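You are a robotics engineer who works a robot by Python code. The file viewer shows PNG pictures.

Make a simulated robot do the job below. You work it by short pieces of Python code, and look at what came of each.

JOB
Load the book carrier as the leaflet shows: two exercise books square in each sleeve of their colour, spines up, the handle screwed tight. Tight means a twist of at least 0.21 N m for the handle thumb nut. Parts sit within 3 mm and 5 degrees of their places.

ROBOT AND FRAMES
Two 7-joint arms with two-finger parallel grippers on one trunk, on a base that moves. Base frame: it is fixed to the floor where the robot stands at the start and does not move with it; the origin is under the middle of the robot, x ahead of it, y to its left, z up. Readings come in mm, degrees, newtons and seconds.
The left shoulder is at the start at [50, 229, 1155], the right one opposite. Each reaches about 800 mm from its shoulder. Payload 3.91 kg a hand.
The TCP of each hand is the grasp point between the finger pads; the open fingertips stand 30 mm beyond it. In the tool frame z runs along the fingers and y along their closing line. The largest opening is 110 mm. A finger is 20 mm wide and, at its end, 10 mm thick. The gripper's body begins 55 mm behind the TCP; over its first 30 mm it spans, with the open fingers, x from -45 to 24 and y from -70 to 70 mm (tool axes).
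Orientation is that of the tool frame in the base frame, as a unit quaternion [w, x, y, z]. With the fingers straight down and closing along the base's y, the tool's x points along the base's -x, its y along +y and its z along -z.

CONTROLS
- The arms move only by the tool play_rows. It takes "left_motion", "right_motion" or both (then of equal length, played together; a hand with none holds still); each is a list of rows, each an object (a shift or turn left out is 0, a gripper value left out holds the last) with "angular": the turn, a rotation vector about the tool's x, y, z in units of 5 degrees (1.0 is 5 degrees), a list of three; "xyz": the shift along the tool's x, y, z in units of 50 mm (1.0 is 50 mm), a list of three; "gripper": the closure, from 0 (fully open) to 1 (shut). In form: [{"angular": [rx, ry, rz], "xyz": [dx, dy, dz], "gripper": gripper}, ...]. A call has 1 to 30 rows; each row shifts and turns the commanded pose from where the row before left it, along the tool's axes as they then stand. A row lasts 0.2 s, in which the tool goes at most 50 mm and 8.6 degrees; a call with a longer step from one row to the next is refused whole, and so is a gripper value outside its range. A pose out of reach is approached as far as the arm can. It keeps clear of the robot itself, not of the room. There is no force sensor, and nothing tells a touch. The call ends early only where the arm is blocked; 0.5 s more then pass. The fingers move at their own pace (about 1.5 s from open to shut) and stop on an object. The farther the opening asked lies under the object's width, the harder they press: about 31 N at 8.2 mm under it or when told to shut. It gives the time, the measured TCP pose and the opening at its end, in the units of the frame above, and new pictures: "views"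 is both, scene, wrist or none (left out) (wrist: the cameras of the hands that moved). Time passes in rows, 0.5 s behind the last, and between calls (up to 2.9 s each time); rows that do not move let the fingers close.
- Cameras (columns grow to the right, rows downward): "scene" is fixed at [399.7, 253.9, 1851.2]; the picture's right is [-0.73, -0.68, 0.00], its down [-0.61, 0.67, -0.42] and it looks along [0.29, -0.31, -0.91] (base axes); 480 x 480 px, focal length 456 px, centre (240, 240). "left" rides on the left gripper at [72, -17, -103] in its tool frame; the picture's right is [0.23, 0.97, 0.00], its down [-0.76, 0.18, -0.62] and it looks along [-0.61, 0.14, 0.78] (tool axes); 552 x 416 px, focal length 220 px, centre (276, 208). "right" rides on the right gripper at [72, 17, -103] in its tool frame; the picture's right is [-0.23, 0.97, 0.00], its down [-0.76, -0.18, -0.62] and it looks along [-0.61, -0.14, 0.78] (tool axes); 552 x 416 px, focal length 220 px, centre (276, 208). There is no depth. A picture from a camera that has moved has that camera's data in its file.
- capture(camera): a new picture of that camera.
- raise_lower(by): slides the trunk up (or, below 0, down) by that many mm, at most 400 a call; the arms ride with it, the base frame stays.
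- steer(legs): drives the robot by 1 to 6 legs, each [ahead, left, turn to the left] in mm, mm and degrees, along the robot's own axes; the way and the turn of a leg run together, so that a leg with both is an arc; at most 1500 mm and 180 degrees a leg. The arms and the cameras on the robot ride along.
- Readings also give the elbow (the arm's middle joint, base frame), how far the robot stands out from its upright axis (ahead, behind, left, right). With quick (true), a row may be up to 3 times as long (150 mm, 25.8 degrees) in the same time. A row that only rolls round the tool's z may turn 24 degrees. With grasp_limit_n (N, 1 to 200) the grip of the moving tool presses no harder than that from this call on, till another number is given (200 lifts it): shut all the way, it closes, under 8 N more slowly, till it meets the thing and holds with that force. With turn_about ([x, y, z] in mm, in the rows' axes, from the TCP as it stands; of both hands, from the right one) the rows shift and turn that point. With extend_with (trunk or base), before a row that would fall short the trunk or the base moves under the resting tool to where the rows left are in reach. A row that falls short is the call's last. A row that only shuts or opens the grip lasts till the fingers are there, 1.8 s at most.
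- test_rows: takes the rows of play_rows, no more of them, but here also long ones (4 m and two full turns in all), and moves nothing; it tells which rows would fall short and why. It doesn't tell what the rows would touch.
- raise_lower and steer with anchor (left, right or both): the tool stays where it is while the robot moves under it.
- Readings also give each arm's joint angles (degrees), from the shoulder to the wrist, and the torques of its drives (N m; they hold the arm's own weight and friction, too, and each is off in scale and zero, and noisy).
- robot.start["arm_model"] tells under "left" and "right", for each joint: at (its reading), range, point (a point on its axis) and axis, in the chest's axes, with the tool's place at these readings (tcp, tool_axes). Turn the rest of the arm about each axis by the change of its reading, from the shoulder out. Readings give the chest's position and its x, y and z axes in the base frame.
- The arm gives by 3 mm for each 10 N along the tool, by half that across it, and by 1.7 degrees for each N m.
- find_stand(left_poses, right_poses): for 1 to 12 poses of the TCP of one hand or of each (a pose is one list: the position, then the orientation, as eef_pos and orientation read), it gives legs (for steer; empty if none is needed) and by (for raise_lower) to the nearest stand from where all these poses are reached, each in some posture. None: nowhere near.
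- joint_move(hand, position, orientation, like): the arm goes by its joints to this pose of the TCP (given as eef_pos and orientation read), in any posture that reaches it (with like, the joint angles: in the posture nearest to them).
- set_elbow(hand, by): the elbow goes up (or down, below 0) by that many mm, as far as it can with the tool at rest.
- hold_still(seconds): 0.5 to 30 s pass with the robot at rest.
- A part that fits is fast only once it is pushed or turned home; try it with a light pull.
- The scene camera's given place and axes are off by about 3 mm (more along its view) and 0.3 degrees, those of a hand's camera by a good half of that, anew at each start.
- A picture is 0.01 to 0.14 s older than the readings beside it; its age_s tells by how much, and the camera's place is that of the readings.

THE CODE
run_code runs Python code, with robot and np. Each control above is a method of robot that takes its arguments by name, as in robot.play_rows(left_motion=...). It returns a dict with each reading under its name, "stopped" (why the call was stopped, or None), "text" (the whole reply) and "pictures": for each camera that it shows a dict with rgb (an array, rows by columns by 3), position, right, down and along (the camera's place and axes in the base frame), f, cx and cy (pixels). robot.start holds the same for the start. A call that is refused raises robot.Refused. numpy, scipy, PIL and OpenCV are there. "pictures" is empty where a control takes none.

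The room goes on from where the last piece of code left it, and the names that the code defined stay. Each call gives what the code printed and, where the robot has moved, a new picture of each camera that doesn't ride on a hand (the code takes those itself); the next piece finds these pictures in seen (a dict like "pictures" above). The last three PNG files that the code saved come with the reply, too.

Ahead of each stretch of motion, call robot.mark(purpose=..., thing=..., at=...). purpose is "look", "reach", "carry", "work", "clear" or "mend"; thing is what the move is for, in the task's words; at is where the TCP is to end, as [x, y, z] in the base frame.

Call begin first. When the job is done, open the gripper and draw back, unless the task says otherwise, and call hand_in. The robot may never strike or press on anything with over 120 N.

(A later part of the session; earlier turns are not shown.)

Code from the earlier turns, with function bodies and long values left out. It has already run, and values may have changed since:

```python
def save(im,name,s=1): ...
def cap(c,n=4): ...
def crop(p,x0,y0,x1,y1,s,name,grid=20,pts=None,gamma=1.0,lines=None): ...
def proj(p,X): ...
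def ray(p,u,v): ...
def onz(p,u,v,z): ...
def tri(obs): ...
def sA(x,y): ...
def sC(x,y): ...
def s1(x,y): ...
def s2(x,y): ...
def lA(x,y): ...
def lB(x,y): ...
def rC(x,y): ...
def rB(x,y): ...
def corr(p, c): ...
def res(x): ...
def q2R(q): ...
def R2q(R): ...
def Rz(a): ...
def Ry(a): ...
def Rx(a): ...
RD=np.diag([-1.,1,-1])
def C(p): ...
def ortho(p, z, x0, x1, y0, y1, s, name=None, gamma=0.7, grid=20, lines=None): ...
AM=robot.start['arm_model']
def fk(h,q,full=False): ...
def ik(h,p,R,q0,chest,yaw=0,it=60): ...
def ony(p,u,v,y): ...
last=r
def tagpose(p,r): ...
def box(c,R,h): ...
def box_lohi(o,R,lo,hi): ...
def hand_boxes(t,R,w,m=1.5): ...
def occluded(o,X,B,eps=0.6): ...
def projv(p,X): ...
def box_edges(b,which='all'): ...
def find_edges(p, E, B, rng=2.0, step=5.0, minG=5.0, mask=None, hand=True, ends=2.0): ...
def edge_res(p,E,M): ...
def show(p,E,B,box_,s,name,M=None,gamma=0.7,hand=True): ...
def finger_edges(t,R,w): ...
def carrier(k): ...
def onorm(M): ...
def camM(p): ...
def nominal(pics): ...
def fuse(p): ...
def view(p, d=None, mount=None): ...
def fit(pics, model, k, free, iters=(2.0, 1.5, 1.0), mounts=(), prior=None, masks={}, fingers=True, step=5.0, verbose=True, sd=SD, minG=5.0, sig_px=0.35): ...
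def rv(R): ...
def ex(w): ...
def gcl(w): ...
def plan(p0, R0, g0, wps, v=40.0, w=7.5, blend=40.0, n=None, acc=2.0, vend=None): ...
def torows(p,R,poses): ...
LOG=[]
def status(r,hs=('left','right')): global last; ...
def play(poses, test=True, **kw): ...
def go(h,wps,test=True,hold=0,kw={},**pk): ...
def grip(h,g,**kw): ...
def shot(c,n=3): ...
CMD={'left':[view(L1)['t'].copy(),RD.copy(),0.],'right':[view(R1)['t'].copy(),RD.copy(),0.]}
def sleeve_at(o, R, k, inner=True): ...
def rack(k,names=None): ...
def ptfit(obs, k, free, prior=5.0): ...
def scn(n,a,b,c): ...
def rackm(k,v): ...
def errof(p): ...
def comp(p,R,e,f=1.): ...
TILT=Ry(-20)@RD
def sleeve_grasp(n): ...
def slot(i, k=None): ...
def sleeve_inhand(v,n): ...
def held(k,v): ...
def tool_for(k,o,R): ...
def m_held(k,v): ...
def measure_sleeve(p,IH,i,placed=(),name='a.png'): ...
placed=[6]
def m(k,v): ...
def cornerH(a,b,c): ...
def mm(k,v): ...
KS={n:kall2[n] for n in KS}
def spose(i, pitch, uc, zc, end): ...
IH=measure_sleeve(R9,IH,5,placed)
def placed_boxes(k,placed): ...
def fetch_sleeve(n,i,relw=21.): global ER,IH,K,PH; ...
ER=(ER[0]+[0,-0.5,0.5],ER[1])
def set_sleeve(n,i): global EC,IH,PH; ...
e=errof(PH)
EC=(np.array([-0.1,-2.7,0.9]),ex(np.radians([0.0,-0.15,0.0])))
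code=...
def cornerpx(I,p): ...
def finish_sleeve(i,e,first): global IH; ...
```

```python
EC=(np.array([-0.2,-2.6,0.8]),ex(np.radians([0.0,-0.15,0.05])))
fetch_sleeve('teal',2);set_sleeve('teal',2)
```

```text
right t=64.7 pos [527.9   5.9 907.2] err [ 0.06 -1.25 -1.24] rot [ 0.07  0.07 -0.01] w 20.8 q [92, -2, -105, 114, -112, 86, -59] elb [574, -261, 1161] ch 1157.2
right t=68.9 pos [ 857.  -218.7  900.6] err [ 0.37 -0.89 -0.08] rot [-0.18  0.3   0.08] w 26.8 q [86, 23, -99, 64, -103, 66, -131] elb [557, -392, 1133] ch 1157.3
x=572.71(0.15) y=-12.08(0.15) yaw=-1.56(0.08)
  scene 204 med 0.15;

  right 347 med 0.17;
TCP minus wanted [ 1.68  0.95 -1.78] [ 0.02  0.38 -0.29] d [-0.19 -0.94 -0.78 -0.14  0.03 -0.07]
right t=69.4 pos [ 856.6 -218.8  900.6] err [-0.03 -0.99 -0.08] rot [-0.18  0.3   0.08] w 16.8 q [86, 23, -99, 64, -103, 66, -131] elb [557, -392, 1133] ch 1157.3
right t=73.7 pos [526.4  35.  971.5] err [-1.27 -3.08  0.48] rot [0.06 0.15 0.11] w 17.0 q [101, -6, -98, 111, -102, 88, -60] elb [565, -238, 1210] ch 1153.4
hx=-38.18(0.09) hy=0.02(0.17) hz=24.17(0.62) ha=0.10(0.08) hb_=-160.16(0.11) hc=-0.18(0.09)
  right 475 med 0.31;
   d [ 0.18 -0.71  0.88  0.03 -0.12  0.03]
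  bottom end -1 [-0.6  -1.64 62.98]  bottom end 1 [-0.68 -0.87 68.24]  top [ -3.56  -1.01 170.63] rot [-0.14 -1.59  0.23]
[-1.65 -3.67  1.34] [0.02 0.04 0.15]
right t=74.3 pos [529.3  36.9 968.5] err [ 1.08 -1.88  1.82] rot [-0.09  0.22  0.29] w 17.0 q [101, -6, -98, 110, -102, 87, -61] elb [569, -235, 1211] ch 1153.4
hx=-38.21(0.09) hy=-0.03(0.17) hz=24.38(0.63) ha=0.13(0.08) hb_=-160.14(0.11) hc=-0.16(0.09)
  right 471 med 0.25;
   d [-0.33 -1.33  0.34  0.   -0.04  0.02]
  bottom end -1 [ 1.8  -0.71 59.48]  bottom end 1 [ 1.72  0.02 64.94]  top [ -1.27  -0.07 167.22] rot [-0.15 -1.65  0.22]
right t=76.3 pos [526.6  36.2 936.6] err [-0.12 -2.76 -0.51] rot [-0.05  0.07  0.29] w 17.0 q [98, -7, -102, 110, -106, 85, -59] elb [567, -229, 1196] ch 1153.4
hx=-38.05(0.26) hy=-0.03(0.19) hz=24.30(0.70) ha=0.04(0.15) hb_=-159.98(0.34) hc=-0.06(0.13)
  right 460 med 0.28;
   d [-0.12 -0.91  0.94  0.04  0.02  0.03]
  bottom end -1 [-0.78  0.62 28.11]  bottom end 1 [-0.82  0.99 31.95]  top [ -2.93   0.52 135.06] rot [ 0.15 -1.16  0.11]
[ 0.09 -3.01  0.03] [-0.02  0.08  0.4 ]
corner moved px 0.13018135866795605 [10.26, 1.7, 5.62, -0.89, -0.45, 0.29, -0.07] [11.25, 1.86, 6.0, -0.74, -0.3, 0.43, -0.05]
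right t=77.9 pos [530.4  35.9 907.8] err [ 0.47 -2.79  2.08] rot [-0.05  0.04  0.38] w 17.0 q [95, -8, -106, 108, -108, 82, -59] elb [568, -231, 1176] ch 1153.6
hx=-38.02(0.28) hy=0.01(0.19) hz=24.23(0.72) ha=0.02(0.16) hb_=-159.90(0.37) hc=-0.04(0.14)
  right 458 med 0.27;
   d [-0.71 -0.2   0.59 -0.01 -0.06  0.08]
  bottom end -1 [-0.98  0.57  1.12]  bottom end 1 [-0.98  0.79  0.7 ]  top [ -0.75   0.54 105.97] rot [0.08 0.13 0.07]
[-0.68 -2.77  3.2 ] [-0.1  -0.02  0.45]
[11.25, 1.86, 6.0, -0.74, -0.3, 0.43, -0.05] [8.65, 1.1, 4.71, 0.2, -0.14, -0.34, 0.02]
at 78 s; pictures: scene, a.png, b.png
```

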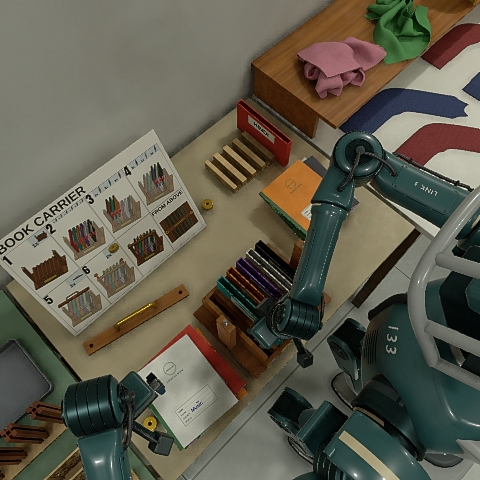

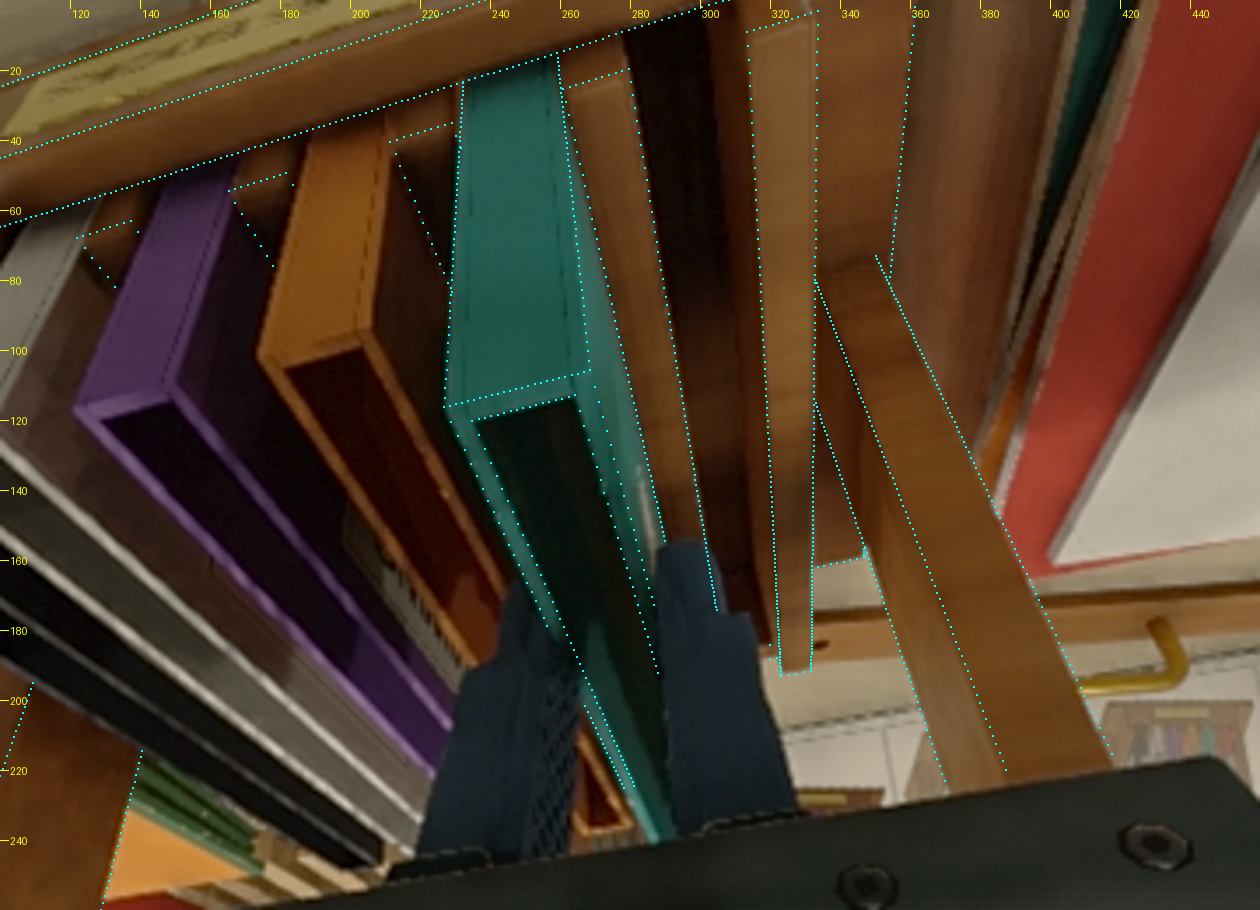

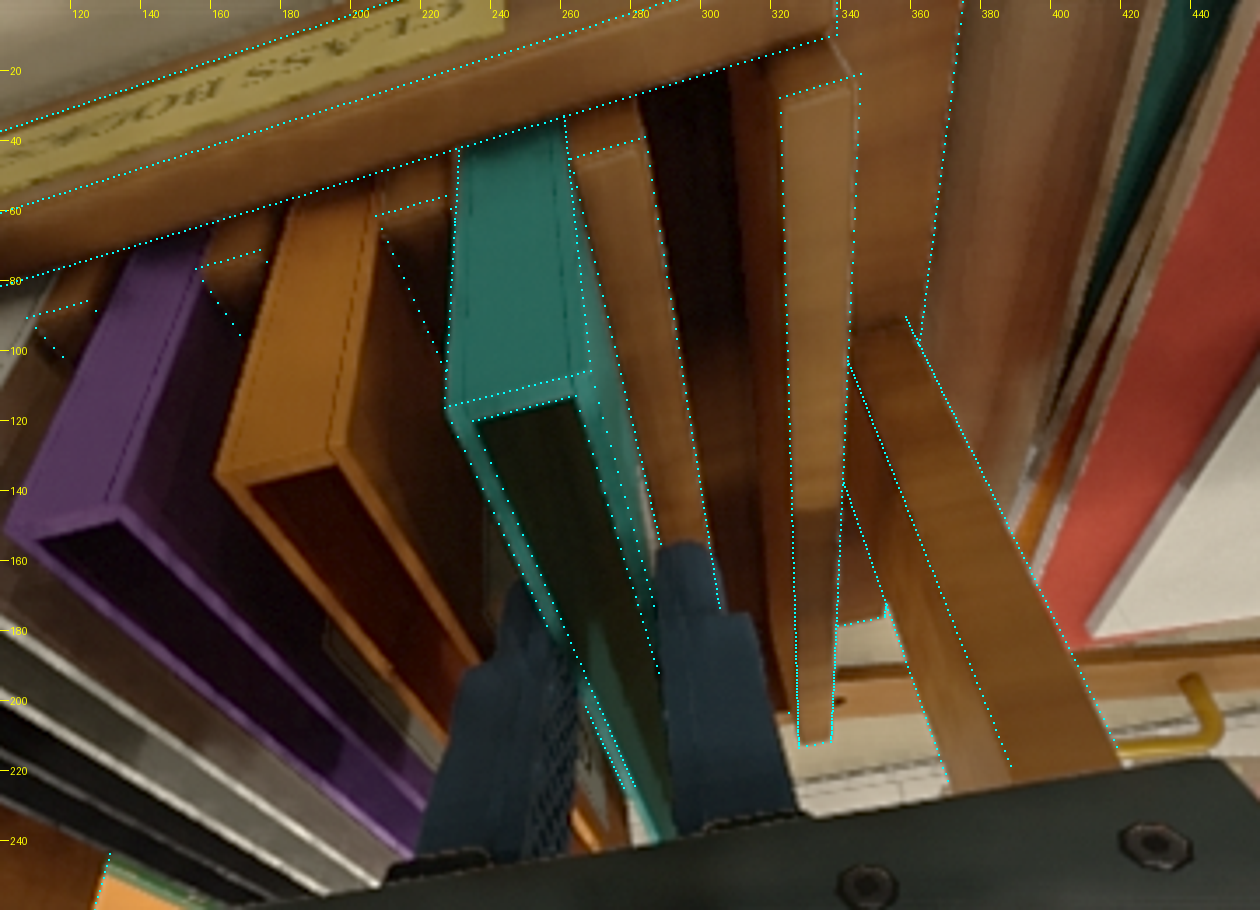

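```python
EC=(np.array([-0.5,-3.2,0.9]),ex(np.radians([0.0,0.0,0.2])))
ER=(np.array([-0.5,-1.9,0.0]),ex(np.radians([-0.25,0.1,0.2])))
fetch_sleeve('red',1);set_sleeve('red',1)
```

```text
right t=78.7 pos [529.5  37.8 906.2] err [-0.43 -0.89  0.48] rot [-0.05  0.04  0.38] w 21.0 q [95, -8, -106, 108, -108, 82, -59] elb [567, -229, 1176] ch 1153.4
right t=83.6 pos [ 847.9 -363.5  901.7] err [ 0.47 -1.88  0.07] rot [ 0.1  -0.08  0.22] w 26.9 q [88, 41, -101, 68, -98, 60, -145] elb [508, -478, 1144] ch 1156.9
x=572.59(0.16) y=-12.08(0.19) yaw=-1.58(0.09)
  scene 164 med 0.19;

  right 157 med 0.17;
TCP minus wanted [0.58 0.21 0.42] [ 0.18 -0.15  0.08] d [-0.35 -0.04 -0.28 -0.14  0.03  0.06]
right t=84.1 pos [ 847.9 -363.4  901.8] err [ 0.47 -1.78  0.17] rot [ 0.1  -0.08  0.22] w 17.1 q [88, 41, -101, 68, -98, 60, -145] elb [508, -478, 1144] ch 1156.9
right t=89.2 pos [528.3  67.4 973.4] err [ 0.71 -2.17  0.33] rot [0.07 0.46 0.27] w 17.1 q [103, -12, -99, 104, -100, 85, -61] elb [558, -204, 1223] ch 1157.2
hx=-37.64(0.09) hy=-0.04(0.17) hz=26.15(0.67) ha=0.03(0.08) hb_=-159.75(0.11) hc=0.02(0.10)
  right 400 med 0.27;
   d [-0.24 -0.48  0.67 -0.01  0.03  0.  ]
  bottom end -1 [ 0.46  0.66 62.86]  bottom end 1 [ 0.4   0.94 67.55]  top [ -2.17   0.82 170.23] rot [-0.01 -1.42  0.09]
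[ 0.35 -2.45  0.73] [0.02 0.47 0.31]
right t=91.3 pos [527.4  66.5 940.2] err [ 0.55 -2.65  0.45] rot [0.05 0.22 0.3 ] w 17.1 q [100, -13, -104, 104, -103, 83, -60] elb [558, -202, 1204] ch 1157.2
hx=-37.81(0.25) hy=-0.02(0.19) hz=25.85(0.71) ha=0.07(0.14) hb_=-160.02(0.33) hc=-0.02(0.13)
  right 377 med 0.29;
   d [-0.6   0.41 -0.13 -0.    0.    0.1 ]
  bottom end -1 [-0.88  0.13 28.9 ]  bottom end 1 [-0.95  0.73 34.15]  top [ -3.83   0.59 136.54] rot [-0.09 -1.59  0.18]
[-0.59 -2.28  0.09] [-0.03  0.21  0.41]
corner moved px 0.011973076733380482 [10.11, 2.63, 5.65, -1.29, -0.48, 0.3, 0.06] [10.62, 1.97, 5.88, -0.96, -0.32, 0.46, -0.04]
right t=92.9 pos [531.1  67.1 910.6] err [ 0.44 -1.72  2.81] rot [0.14 0.19 0.29] w 17.1 q [97, -13, -107, 102, -106, 80, -60] elb [559, -196, 1189] ch 1157.3
hx=-37.68(0.27) hy=0.02(0.19) hz=25.74(0.73) ha=-0.01(0.16) hb_=-159.85(0.36) hc=0.03(0.14)
  right 352 med 0.29;
   d [-1.35 -0.41 -0.4  -0.1  -0.03  0.09]
  bottom end -1 [-0.53  0.64  0.45]  bottom end 1 [-0.53  1.15  0.84]  top [ -0.75   0.68 105.7 ] rot [ 0.12 -0.12  0.15]
[-0.92 -2.01  2.18] [0.07 0.2  0.49]
[10.62, 1.97, 5.88, -0.96, -0.32, 0.46, -0.04] [8.52, 1.74, 4.29, -0.18, 0.06, -0.07, 0.03]
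at 93 s; pictures: scene, a.png, b.png
```

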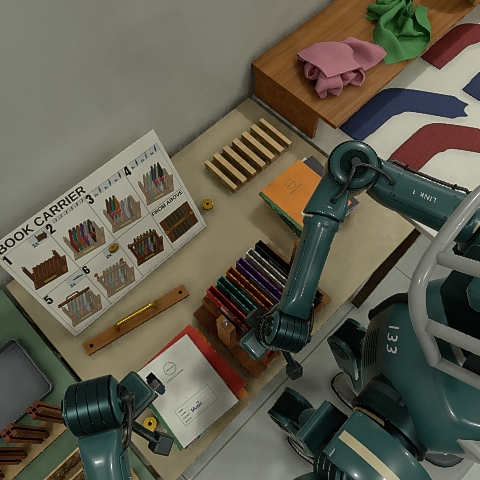

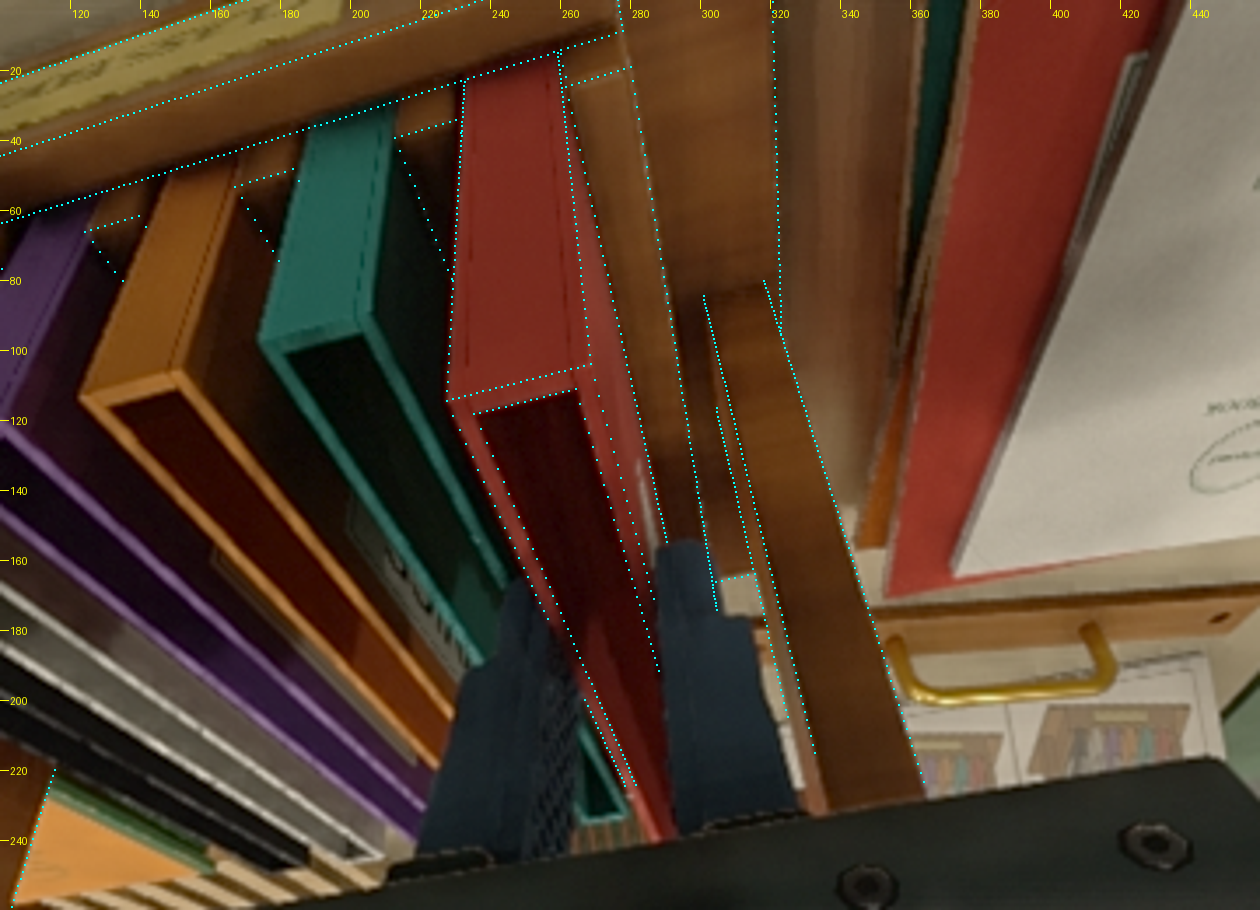

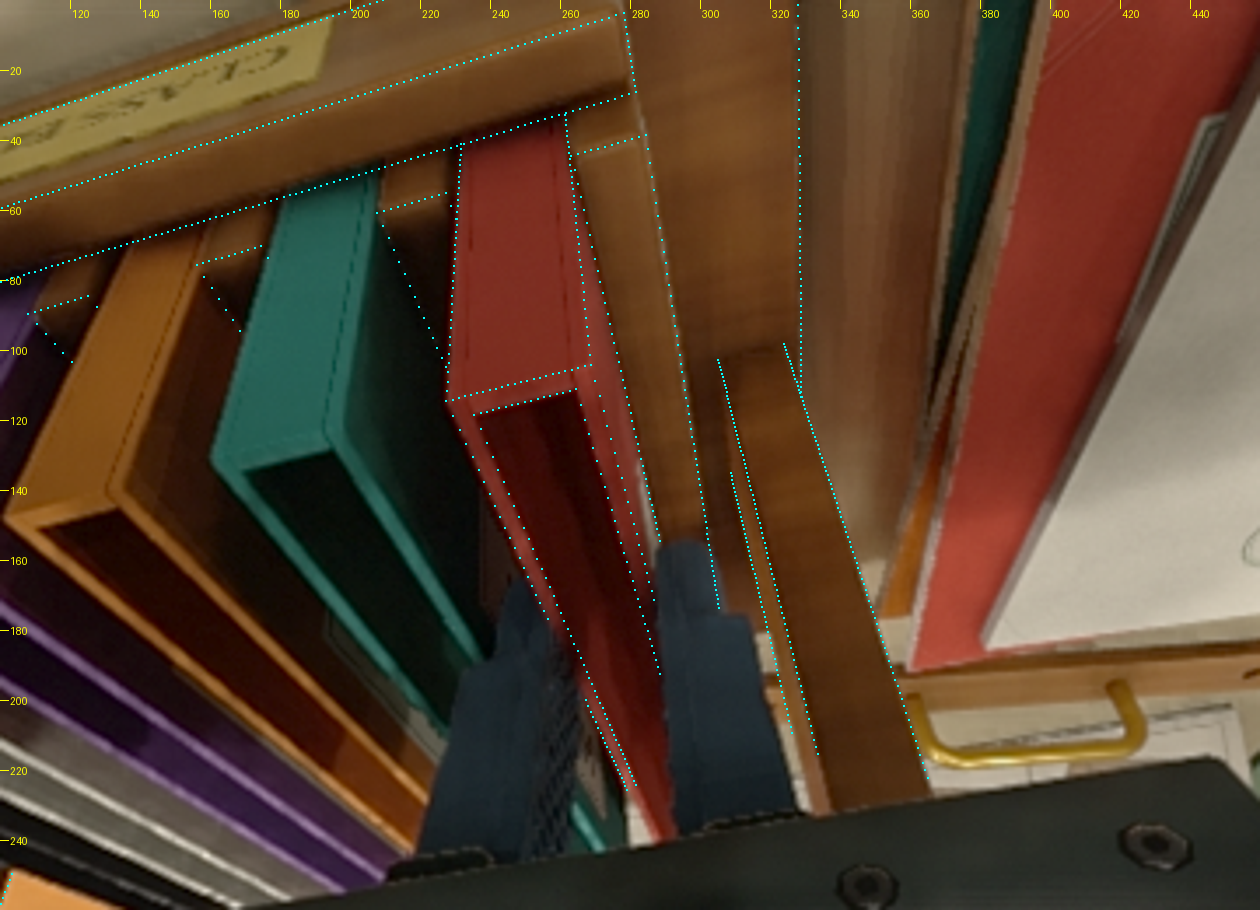

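```python
def Rpick(th,yaw=0):
    t=np.radians(th);z=np.array([np.cos(t),0,-np.sin(t)]);x=np.array([0,1.,0]);return Rz(yaw)@np.stack([x,np.cross(z,x),z],1)
def Rins(th=0,yaw=0):
    t=np.radians(th);z=np.array([np.cos(t),0,-np.sin(t)]);y=np.array([0,-1.,0]);return Rz(yaw)@np.stack([np.cross(y,z),y,z],1)
def track(h,q,wps,ch,p0,R0,verbose=True):
    out=[]
    for wp in wps:
        ps=plan(p0,R0,0,[wp+(0,)],v=50,w=10,acc=1);worst=0
        for p,R,g in ps:
            q,e,a,el=ik(h,p,R,q,ch,it=14);worst=max(worst,e+a)
        p0,R0=wp[0],wp[1]
        if verbose:print('  ',np.round(p0),np.round(q).astype(int),'err',round(worst,1),'elbow',np.round(el))
    return q
np.set_printoptions(precision=1)
for ch in [np.array([0,0,1155.]),np.array([-30,-30,1100.])]:
    print('chest',ch)
    d=ch-np.array([215,-60,1155])
    track('right',last['right_joint angles'],[(np.array([650,-283,960]),Rpick(45)),(np.array([650,-283,870]),Rpick(40)),(np.array([520,-225,850]),Rpick(10)),(np.array([530,-225,1000]),Rpick(10)),(np.array([480,-89,1100]),Rins()),(np.array([480,-89,935]),Rins()),(np.array([480,66,1100]),Rins()),(np.array([480,66,935]),Rins())],ch,np.array([400,-283,1050]),TILT)
    track('left',last['left_joint angles'],[(np.array([545,250,960]),Rpick(45)),(np.array([545,250,870]),Rpick(40)),(np.array([420,320,850]),Rpick(10)),(np.array([440,320,1000]),Rpick(10)),(np.array([480,66,1100]),Rins()),(np.array([480,66,935]),Rins()),(np.array([480,-89,1100]),Rins()),(np.array([480,-89,935]),Rins())],ch,CMD['left'][0]+d,RD)
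```

```text
chest [   0.    0. 1155.]
   [ 650 -283  960] [  79   49  -85   86 -129   53  -40] err 0.0 elbow [ 266. -449. 1116.]
   [ 650 -283  870] [  67   47  -86   82 -148   41  -29] err 0.0 elbow [ 260. -441. 1069.]
   [ 520 -225  850] [  33   53  -74  123 -164   67    5] err 213.2 elbow [ 164. -466.  989.]
   [ 530 -225 1000] [  72   61  -94  129 -164   70    7] err 204.3 elbow [ 211. -489. 1100.]
   [ 480  -89 1100] [ 125   15 -136  132 -164   97  137] err 118.3 elbow [ 306. -297. 1317.]
   [480 -89 935] [ 104   -4 -147  117 -164  106  159] err 36.8 elbow [ 353. -194. 1212.]
   [ 480   66 1100] [ 120  -10 -123  110 -150   99  133] err 22.3 elbow [ 319. -161. 1295.]
   [480  66 935] [  94  -17 -138   96 -164  104  141] err 0.3 elbow [ 342. -125. 1161.]
   [545 250 960] [ 124   44 -146  114 -138   41 -172] err 6.0 elbow [ 252.  435. 1270.]
   [545 250 870] [  97   49 -132  109 -163   48 -165] err 0.0 elbow [ 265.  453. 1169.]
   [420 320 850] [  67   77 -128  144 -164   80 -155] err 283.6 elbow [ 121.  528. 1111.]
   [ 440  320 1000] [  64   89  -95  144 -164   60 -166] err 272.3 elbow [  71.  539. 1143.]
   [ 480   66 1100] [ 153  -23 -147  130 -143   73 -172] err 162.0 elbow [ 191.   98. 1399.]
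   [480  66 935] [ 114  -23 -147  116 -149   97 -172] err 109.4 elbow [ 314.   98. 1253.]
   [ 480  -89 1100] [ 151  -23 -141  108 -122   72 -172] err 144.0 elbow [ 198.   96. 1394.]
   [480 -89 935] [ 106  -23 -147   91 -139   96 -172] err 155.9 elbow [ 325.   98. 1218.]
chest [ -30.  -30. 1100.]
   [ 650 -283  960] [  89   42  -89   79 -122   56  -43] err 0.0 elbow [ 265. -450. 1096.]
   [ 650 -283  870] [  79   41  -92   79 -139   44  -30] err 0.0 elbow [ 261. -449. 1052.]
   [ 520 -225  850] [  80   45 -119  118 -164   77   27] err 157.4 elbow [ 245. -467. 1049.]
   [ 530 -225 1000] [ 109   47 -126  123 -164   69   23] err 123.6 elbow [ 235. -474. 1163.]
   [ 480  -89 1100] [ 122   20 -121  125 -162   91  121] err 61.6 elbow [ 278. -351. 1247.]
   [480 -89 935] [ 112   -3 -147  116 -164   98  153] err 6.5 elbow [ 313. -230. 1200.]
   [ 480   66 1100] [ 123  -10 -117  100 -147   91  124] err 4.4 elbow [ 279. -190. 1257.]
   [480  66 935] [ 100  -17 -131   92 -161   97  134] err 0.0 elbow [ 310. -155. 1137.]
   [545 250 960] [ 139   38 -147  109 -118   27 -172] err 118.6 elbow [ 196.  382. 1278.]
   [545 250 870] [ 111   49 -139  106 -152   39 -171] err 24.0 elbow [ 224.  425. 1163.]
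   [420 320 850] [  58   85 -105  140 -164   64 -156] err 230.0 elbow [  58.  506. 1070.]
   [ 440  320 1000] [  63   92  -79  137 -164   46 -172] err 213.5 elbow [  29.  510. 1100.]
   [ 480   66 1100] [ 163  -23 -147  131 -151   60 -172] err 120.4 elbow [ 116.   68. 1365.]
   [480  66 935] [ 127  -23 -147  123 -152   89 -172] err 146.7 elbow [ 256.   68. 1254.]
   [ 480  -89 1100] [ 163  -23 -147  109 -123   55 -172] err 127.0 elbow [ 118.   68. 1364.]
   [480 -89 935] [ 121  -23 -147   99 -136   85 -172] err 126.8 elbow [ 268.   68. 1233.]
at 93 s; pictures: none, as the robot has not moved
```

```python
def margin(h,q):
    lo,hi=np.array(AM[h]['range']).T;return np.minimum(q-lo,hi-q).min()
seqR=[(np.array([650,-283,960]),Rpick(45)),(np.array([650,-283,870]),Rpick(40)),(np.array([520,-225,850]),Rpick(10)),(np.array([530,-225,1000]),Rpick(10)),(np.array([480,-89,1100]),Rins()),(np.array([480,-89,935]),Rins()),(np.array([480,66,1100]),Rins()),(np.array([480,66,935]),Rins())]
seqL=[(np.array([545,250,960]),Rpick(45)),(np.array([545,250,870]),Rpick(40)),(np.array([420,320,850]),Rpick(10)),(np.array([440,320,1000]),Rpick(10)),(np.array([480,66,1100]),Rins()),(np.array([480,66,935]),Rins()),(np.array([480,-89,1100]),Rins()),(np.array([480,-89,935]),Rins())]
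rng_=np.random.default_rng(0)
def sols(h,p,R,ch,n=24):
    lo,hi=np.array(AM[h]['range']).T;out=[]
    for i in range(n):
        q,e,a,el=ik(h,p,R,lo+(hi-lo)*rng_.uniform(.1,.9,7),ch,it=50)
        if e<1 and a<.5 and not any(np.abs(q-o[0]).max()<35 for o in out):out.append((q,el))
    return out
ch=np.array([-100,0,1155.])
for h,seq in(('right',seqR),('left',seqL)):
    for j in (2,5):
        print(h,seq[j][0])
        for q,el in sols(h,*seq[j],ch):print('   ',np.round(q).astype(int),np.round(el),round(margin(h,q)))
```

```text
right [ 520 -225  850]
    [ 35  38 -60  87 142  41   5] [ 103. -406.  951.] 22
    [  14  -14   14   87 -158   22 -129] [  40. -161.  865.] 6
    [ 12   4  -5  87  -9 -19 103] [  34. -246.  857.] 27
    [  68   40 -110   87  -30  -56 -145] [ 178. -415. 1057.] 27
right [480 -89 935]
    [ 50  29 -81  99 -38 -69 -84] [ 168. -360.  977.] 45
    [ 24  17 -47  98 130  50  73] [  86. -304.  886.] 34
left [420 320 850]
    [  -3   -2   18  105 -139   28   48] [-50. 225. 844.] 21
    [ 37  64 -78 105 -46 -48  29] [  45.  499. 1034.] 39
    [ 86 -21 142 105  13 -88 130] [ 242.  131. 1116.] 2
    [  3  51 -32 105 -44 -32   4] [-22. 463. 953.] 39
    [ -6  34 -11 105 154  20 149] [-57. 400. 895.] 10
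    [ -7  16   4 105  15 -18 -88] [-67. 318. 858.] 39
    [  52   64  -97  105  135   53 -145] [  68.  500. 1059.] 27
    [ -6  34 -11 105 -25 -20 -32] [-57. 399. 895.] 39
left [480  66 935]
    [ 19   7 -39  96 126  44  66] [ 67. 256. 868.] 30
    [ 37  21 -64  96 -45 -61 -96] [134. 323. 923.] 44
at 93 s; pictures: none, as the robot has not moved
```

```python
def Rroll(th,roll,yaw=0):
    # roll 0: pick (tool x to +y); 90: tool x up
    return Rpick(th,yaw)@Rz(roll)
print(np.abs(Rroll(0,90)-Rins()).max())
seqR=[(np.array([520,-225,850]),Rpick(10)),(np.array([530,-225,1000]),Rpick(10)),(np.array([480,-89,1100]),Rins()),(np.array([480,-89,935]),Rins()),(np.array([480,66,1100]),Rins()),(np.array([480,66,935]),Rins()),(np.array([420,66,970]),Rins()),(np.array([430,-200,970]),Rins(20)),(np.array([650,-283,870]),Rins(35)),(np.array([610,-283,870]),Rins(35)),(np.array([500,-225,880]),Rpick(10))]
seqL=[(np.array([420,320,850]),Rpick(5)),(np.array([440,320,1000]),Rpick(5)),(np.array([480,66,1100]),Rins()),(np.array([480,66,935]),Rins()),(np.array([480,-89,1100]),Rins()),(np.array([480,-89,935]),Rins()),(np.array([420,-89,970]),Rins()),(np.array([430,200,970]),Rins(20)),(np.array([545,250,870]),Rins(35)),(np.array([505,250,870]),Rins(35)),(np.array([390,320,860]),Rpick(5))]
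for ch in [np.array([-80,-10,1155.]),np.array([-80,-10,1080.])]:
    print('chest',ch)
    track('right',[50,38,-85,87,-35,-50,-160],seqR,ch,seqR[0][0]-[20,0,0],seqR[0][1])
    track('left',[37,64,-78,105,-46,-48,29],seqL,ch,seqL[0][0]-[20,0,0],seqL[0][1])
```

```text
2.220446049250313e-16
chest [ -80.  -10. 1155.]
   [ 520 -225  850] [  60   43 -100   92  -32  -57 -153] err 0.0 elbow [ 178. -435. 1032.]
   [ 530 -225 1000] [  97   46 -122  108   -8  -60 -155] err 0.0 elbow [ 198. -450. 1170.]
   [ 480  -89 1100] [ 69  31 -78 116 -15 -82 -99] err 0.0 elbow [ 230. -381. 1060.]
   [480 -89 935] [ 44  27 -75 102 -42 -69 -89] err 0.0 elbow [ 170. -364.  952.]
   [ 480   66 1100] [  61   -1  -70   94  -28  -84 -110] err 0.0 elbow [ 243. -217. 1008.]
   [480  66 935] [ 45   0 -77  80 -46 -73 -92] err 0.0 elbow [ 191. -218.  938.]
   [420  66 970] [  38    1  -74   95  -50  -80 -104] err 0.0 elbow [ 167. -223.  916.]
   [ 430 -200  970] [  40   50  -59  127   -6  -71 -107] err 0.0 elbow [ 115. -465.  999.]
   [ 650 -283  870] [  71   33  -89   57   35  -29 -122] err 0.0 elbow [ 227. -389. 1068.]
   [ 610 -283  870] [  69   40  -89   72   27  -35 -113] err 0.0 elbow [ 204. -424. 1068.]
   [ 500 -225  880] [  72   45 -113  101  -27  -63 -150] err 0.0 elbow [ 189. -445. 1077.]
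   [420 320 850] [ 30  65 -75 105 -57 -51  36] err 0.0 elbow [  48.  493. 1031.]
   [ 440  320 1000] [ 38  76 -61 122 -27 -46  13] err 0.0 elbow [  34.  516. 1088.]
   [ 480   66 1100] [  65   29  -73  116  -16  -81 -103] err 0.0 elbow [ 226.  354. 1041.]
   [480  66 935] [ 42  26 -74 101 -42 -69 -90] err 0.0 elbow [167. 340. 947.]
   [ 480  -89 1100] [  60   -1  -70   93  -28  -84 -110] err 0.0 elbow [ 243.  193. 1008.]
   [480 -89 935] [ 45  -1 -77  79 -46 -74 -92] err 0.0 elbow [192. 195. 939.]
   [420 -89 970] [  39    0  -74   95  -50  -81 -103] err 0.0 elbow [168. 200. 916.]
   [430 200 970] [  39   54  -59  127   -4  -68 -106] err 0.0 elbow [ 103.  460. 1011.]
   [545 250 870] [  58   48  -76   91   18  -46 -112] err 0.0 elbow [ 161.  436. 1040.]
   [505 250 870] [  56   53  -77  101   14  -49 -107] err 0.0 elbow [ 139.  455. 1044.]
   [390 320 860] [-12  52 -22 112 -61 -32  17] err 0.0 elbow [-53. 459. 958.]
chest [ -80.  -10. 1080.]
   [ 520 -225  850] [  72   47 -104  102  -21  -59 -159] err 0.0 elbow [ 182. -454. 1007.]
   [ 530 -225 1000] [ 112   46 -126  112    4  -58 -158] err 0.0 elbow [ 185. -451. 1153.]
   [ 480  -89 1100] [ 87  32 -83 117   1 -85 -96] err 0.0 elbow [ 244. -384. 1067.]
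   [480 -89 935] [ 58  30 -81 110 -28 -77 -92] err 0.0 elbow [ 206. -378.  934.]
   [ 480   66 1100] [  76    0  -72   95  -13  -90 -108] err 0.0 elbow [ 272. -220. 1010.]
   [480  66 935] [ 56   1 -79  88 -34 -81 -97] err 0.0 elbow [ 229. -227.  909.]
   [420  66 970] [  50    0  -75  102  -38  -89 -109] err 0.0 elbow [ 210. -221.  884.]
   [ 430 -200  970] [  54   52  -60  131    8  -78 -110] err 0.0 elbow [ 142. -472.  969.]
   [ 650 -283  870] [  79   37  -89   65   43  -37 -127] err 0.0 elbow [ 226. -408. 1029.]
   [ 610 -283  870] [  78   44  -90   79   37  -41 -119] err 0.0 elbow [ 203. -439. 1031.]
   [ 500 -225  880] [  87   48 -119  110  -16  -65 -153] err 0.0 elbow [ 190. -457. 1059.]
   [420 320 850] [ 36  73 -73 117 -45 -50  27] err 0.0 elbow [ 38. 510. 997.]
   [ 440  320 1000] [ 49  80 -59 128  -8 -46   1] err 0.0 elbow [  29.  522. 1042.]
   [ 480   66 1100] [  82   30  -78  116   -1  -85 -100] err 0.0 elbow [ 246.  359. 1047.]
   [480  66 935] [ 56  29 -79 110 -29 -77 -93] err 0.0 elbow [204. 354. 927.]
   [ 480  -89 1100] [  76   -1  -72   94  -14  -90 -108] err 0.0 elbow [ 272.  197. 1010.]
   [480 -89 935] [ 56   1 -79  88 -34 -81 -97] err 0.0 elbow [229. 204. 909.]
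   [420 -89 970] [  50    0  -75  101  -38  -89 -109] err 0.0 elbow [211. 199. 885.]
   [430 200 970] [  54   56  -59  132   10  -75 -109] err 0.0 elbow [126. 467. 978.]
   [545 250 870] [  68   51  -78   97   28  -52 -116] err 0.0 elbow [ 165.  449. 1005.]
   [505 250 870] [  67   57  -79  107   25  -55 -111] err 0.0 elbow [ 143.  467. 1009.]
   [390 320 860] [  5  73 -41 124 -45 -47  20] err 0.0 elbow [ -6. 512. 980.]
at 93 s; pictures: none, as the robot has not moved
```

```python
c=CMD['right'][0].copy()
robot.mark(purpose='clear',thing='red sleeve',at=[620,-330,1050])
grip('right',gcl(21))
go('right',[(c+[0,0,30],None,None,0),(c+[-5,-5,150],None,None,60),([620,-330,1050],TILT,gcl(30))],v=42)
RA=shot('right');SA=shot('scene')
before={h:np.array(last[h+'_eef_pos']) for h in CMD};rb=last
robot.mark(purpose='reach',thing='exercise books',at=[345,-280,1050])
r=robot.steer(legs=[[-275,50,0]]);last=r
print(r['text'])
RB=shot('right');LB=shot('left');SB=shot('scene')
crop(SB,180,220,350,390,8,'a.png',grid=10,gamma=0.7)
```

```text
right t=93.5 pos [531.2  66.5 907.2] err [ 0.5 -2.3 -0.6] rot [-0.2 -0.1  0.3] w 20.9 q [97, -14, -107, 102, -106, 80, -60] elb [561, -197, 1187] ch 1157.1
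right t=97.0 pos [ 621.2 -331.8 1050.1] err [ 1.2 -1.8  0.1] rot [ 0.1 -0.  -0.1] w 29.8 q [106, 71, -93, 128, -95, 86, -122] elb [382, -575, 1192] ch 1157.4
time: 99.2
left_eef_pos: [283.8, 392.1, 1079.5]
left_orientation: [0.001, -0.004, 1.0, 0.0]
left_grip_width: 110.0
left_joint angles: [108.2, 84.9, -87.3, 115.5, -79.2, 108.0, -147.6]
left_joint torques: [6.38, -0.4, 4.91, -1.13, -0.17, 0.06, 0.09]
left_elbow: [33.0, 525.4, 1173.8]
right_eef_pos: [348.8, -280.2, 1049.9]
right_orientation: [0.173, -0.004, 0.985, 0.001]
right_grip_width: 29.8
right_joint angles: [106.3, 70.6, -92.8, 128.3, -94.7, 85.7, -122.3]
right_joint torques: [8.28, -1.72, 5.3, -0.97, -0.24, 0.03, 0.03]
right_elbow: [112.4, -523.8, 1191.9]
trunk travel left (down, up): [-378.0, 125.0]
robot x, y, heading: [-57.5, -13.1, 0.4]
stands out: [427.0, 295.0, 597.0, 576.0]
chest position: [-58.6, -11.0, 1157.4]
chest axes: [[1.0, 0.0063, 0.0003], [-0.0063, 1.0, -0.0002], [-0.0003, 0.0002, 1.0]]
at 99 s; pictures: scene, a.png
```

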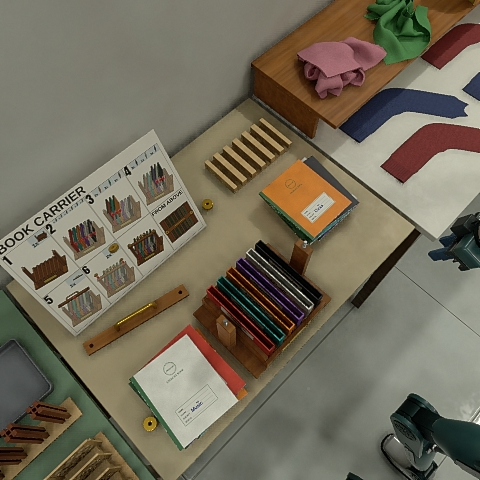

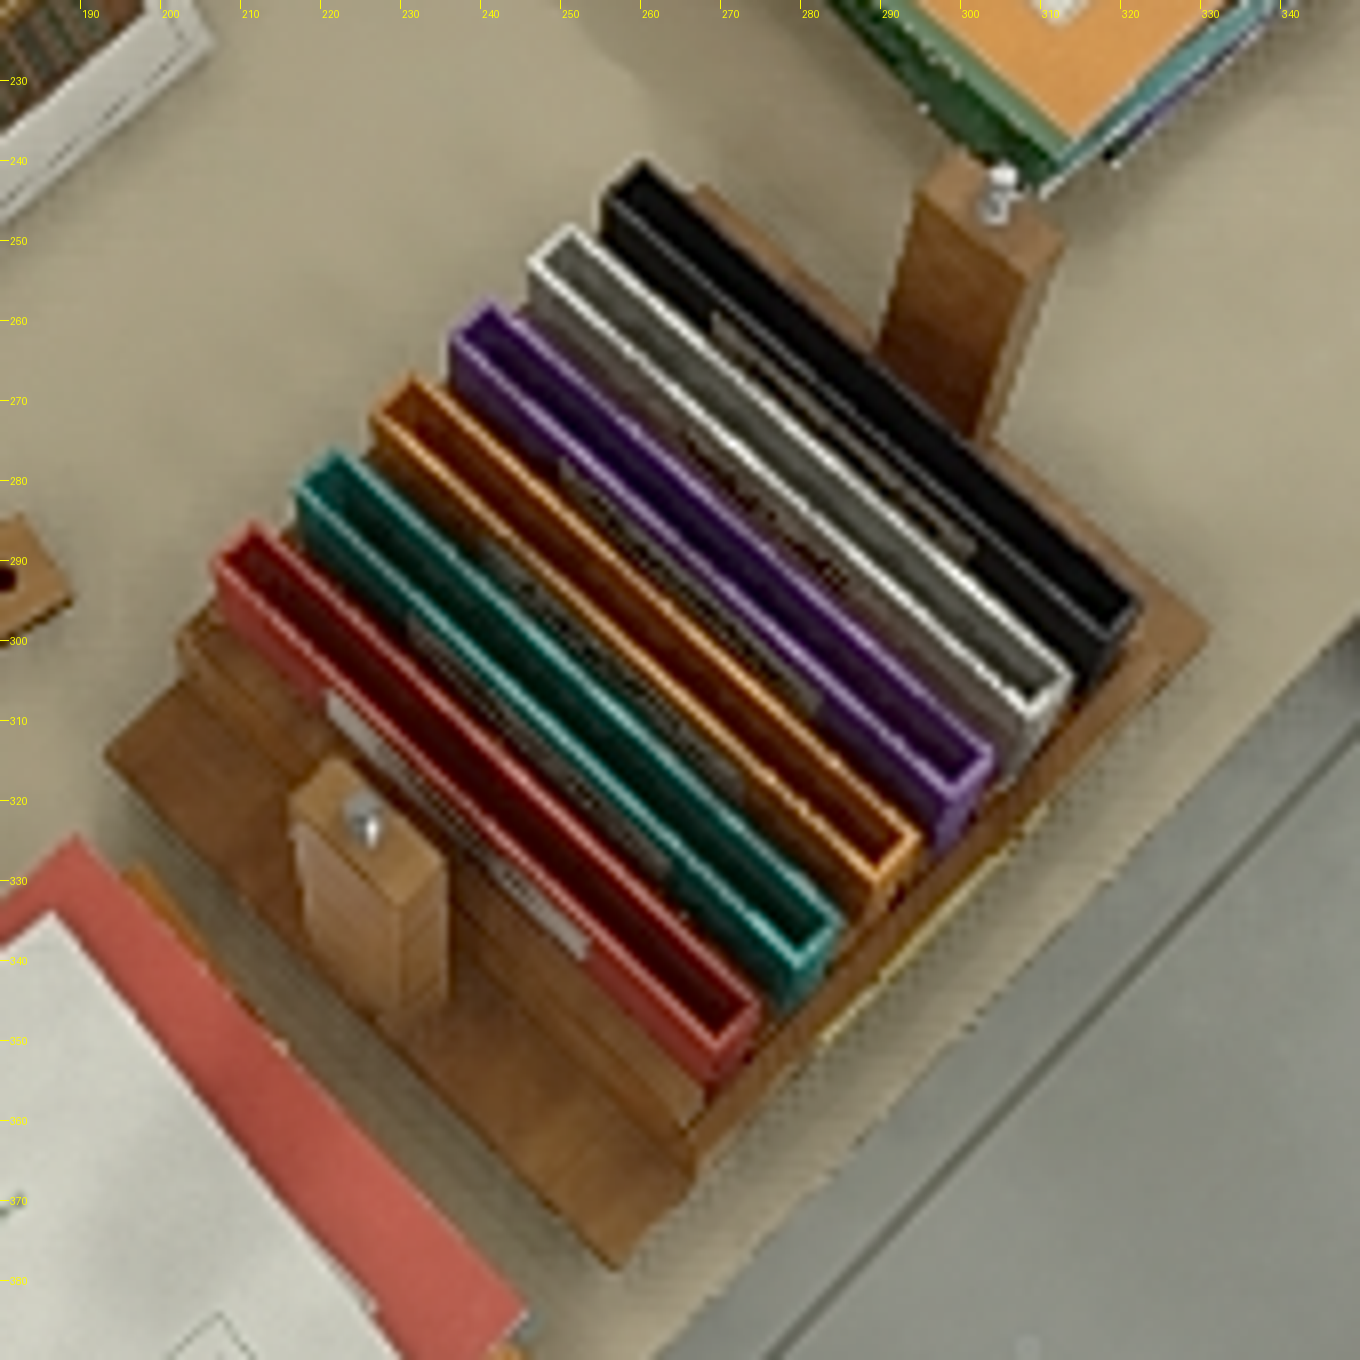

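```python
crop(RB,160,90,420,260,5.5,'a.png',grid=10,gamma=0.6)
crop(LB,60,120,340,260,5.2,'b.png',grid=10,gamma=0.6)
crop(RA,140,0,440,170,5,'c.png',grid=10,gamma=0.6)
```

```text
at 99 s; pictures: a.png, b.png, c.png
```

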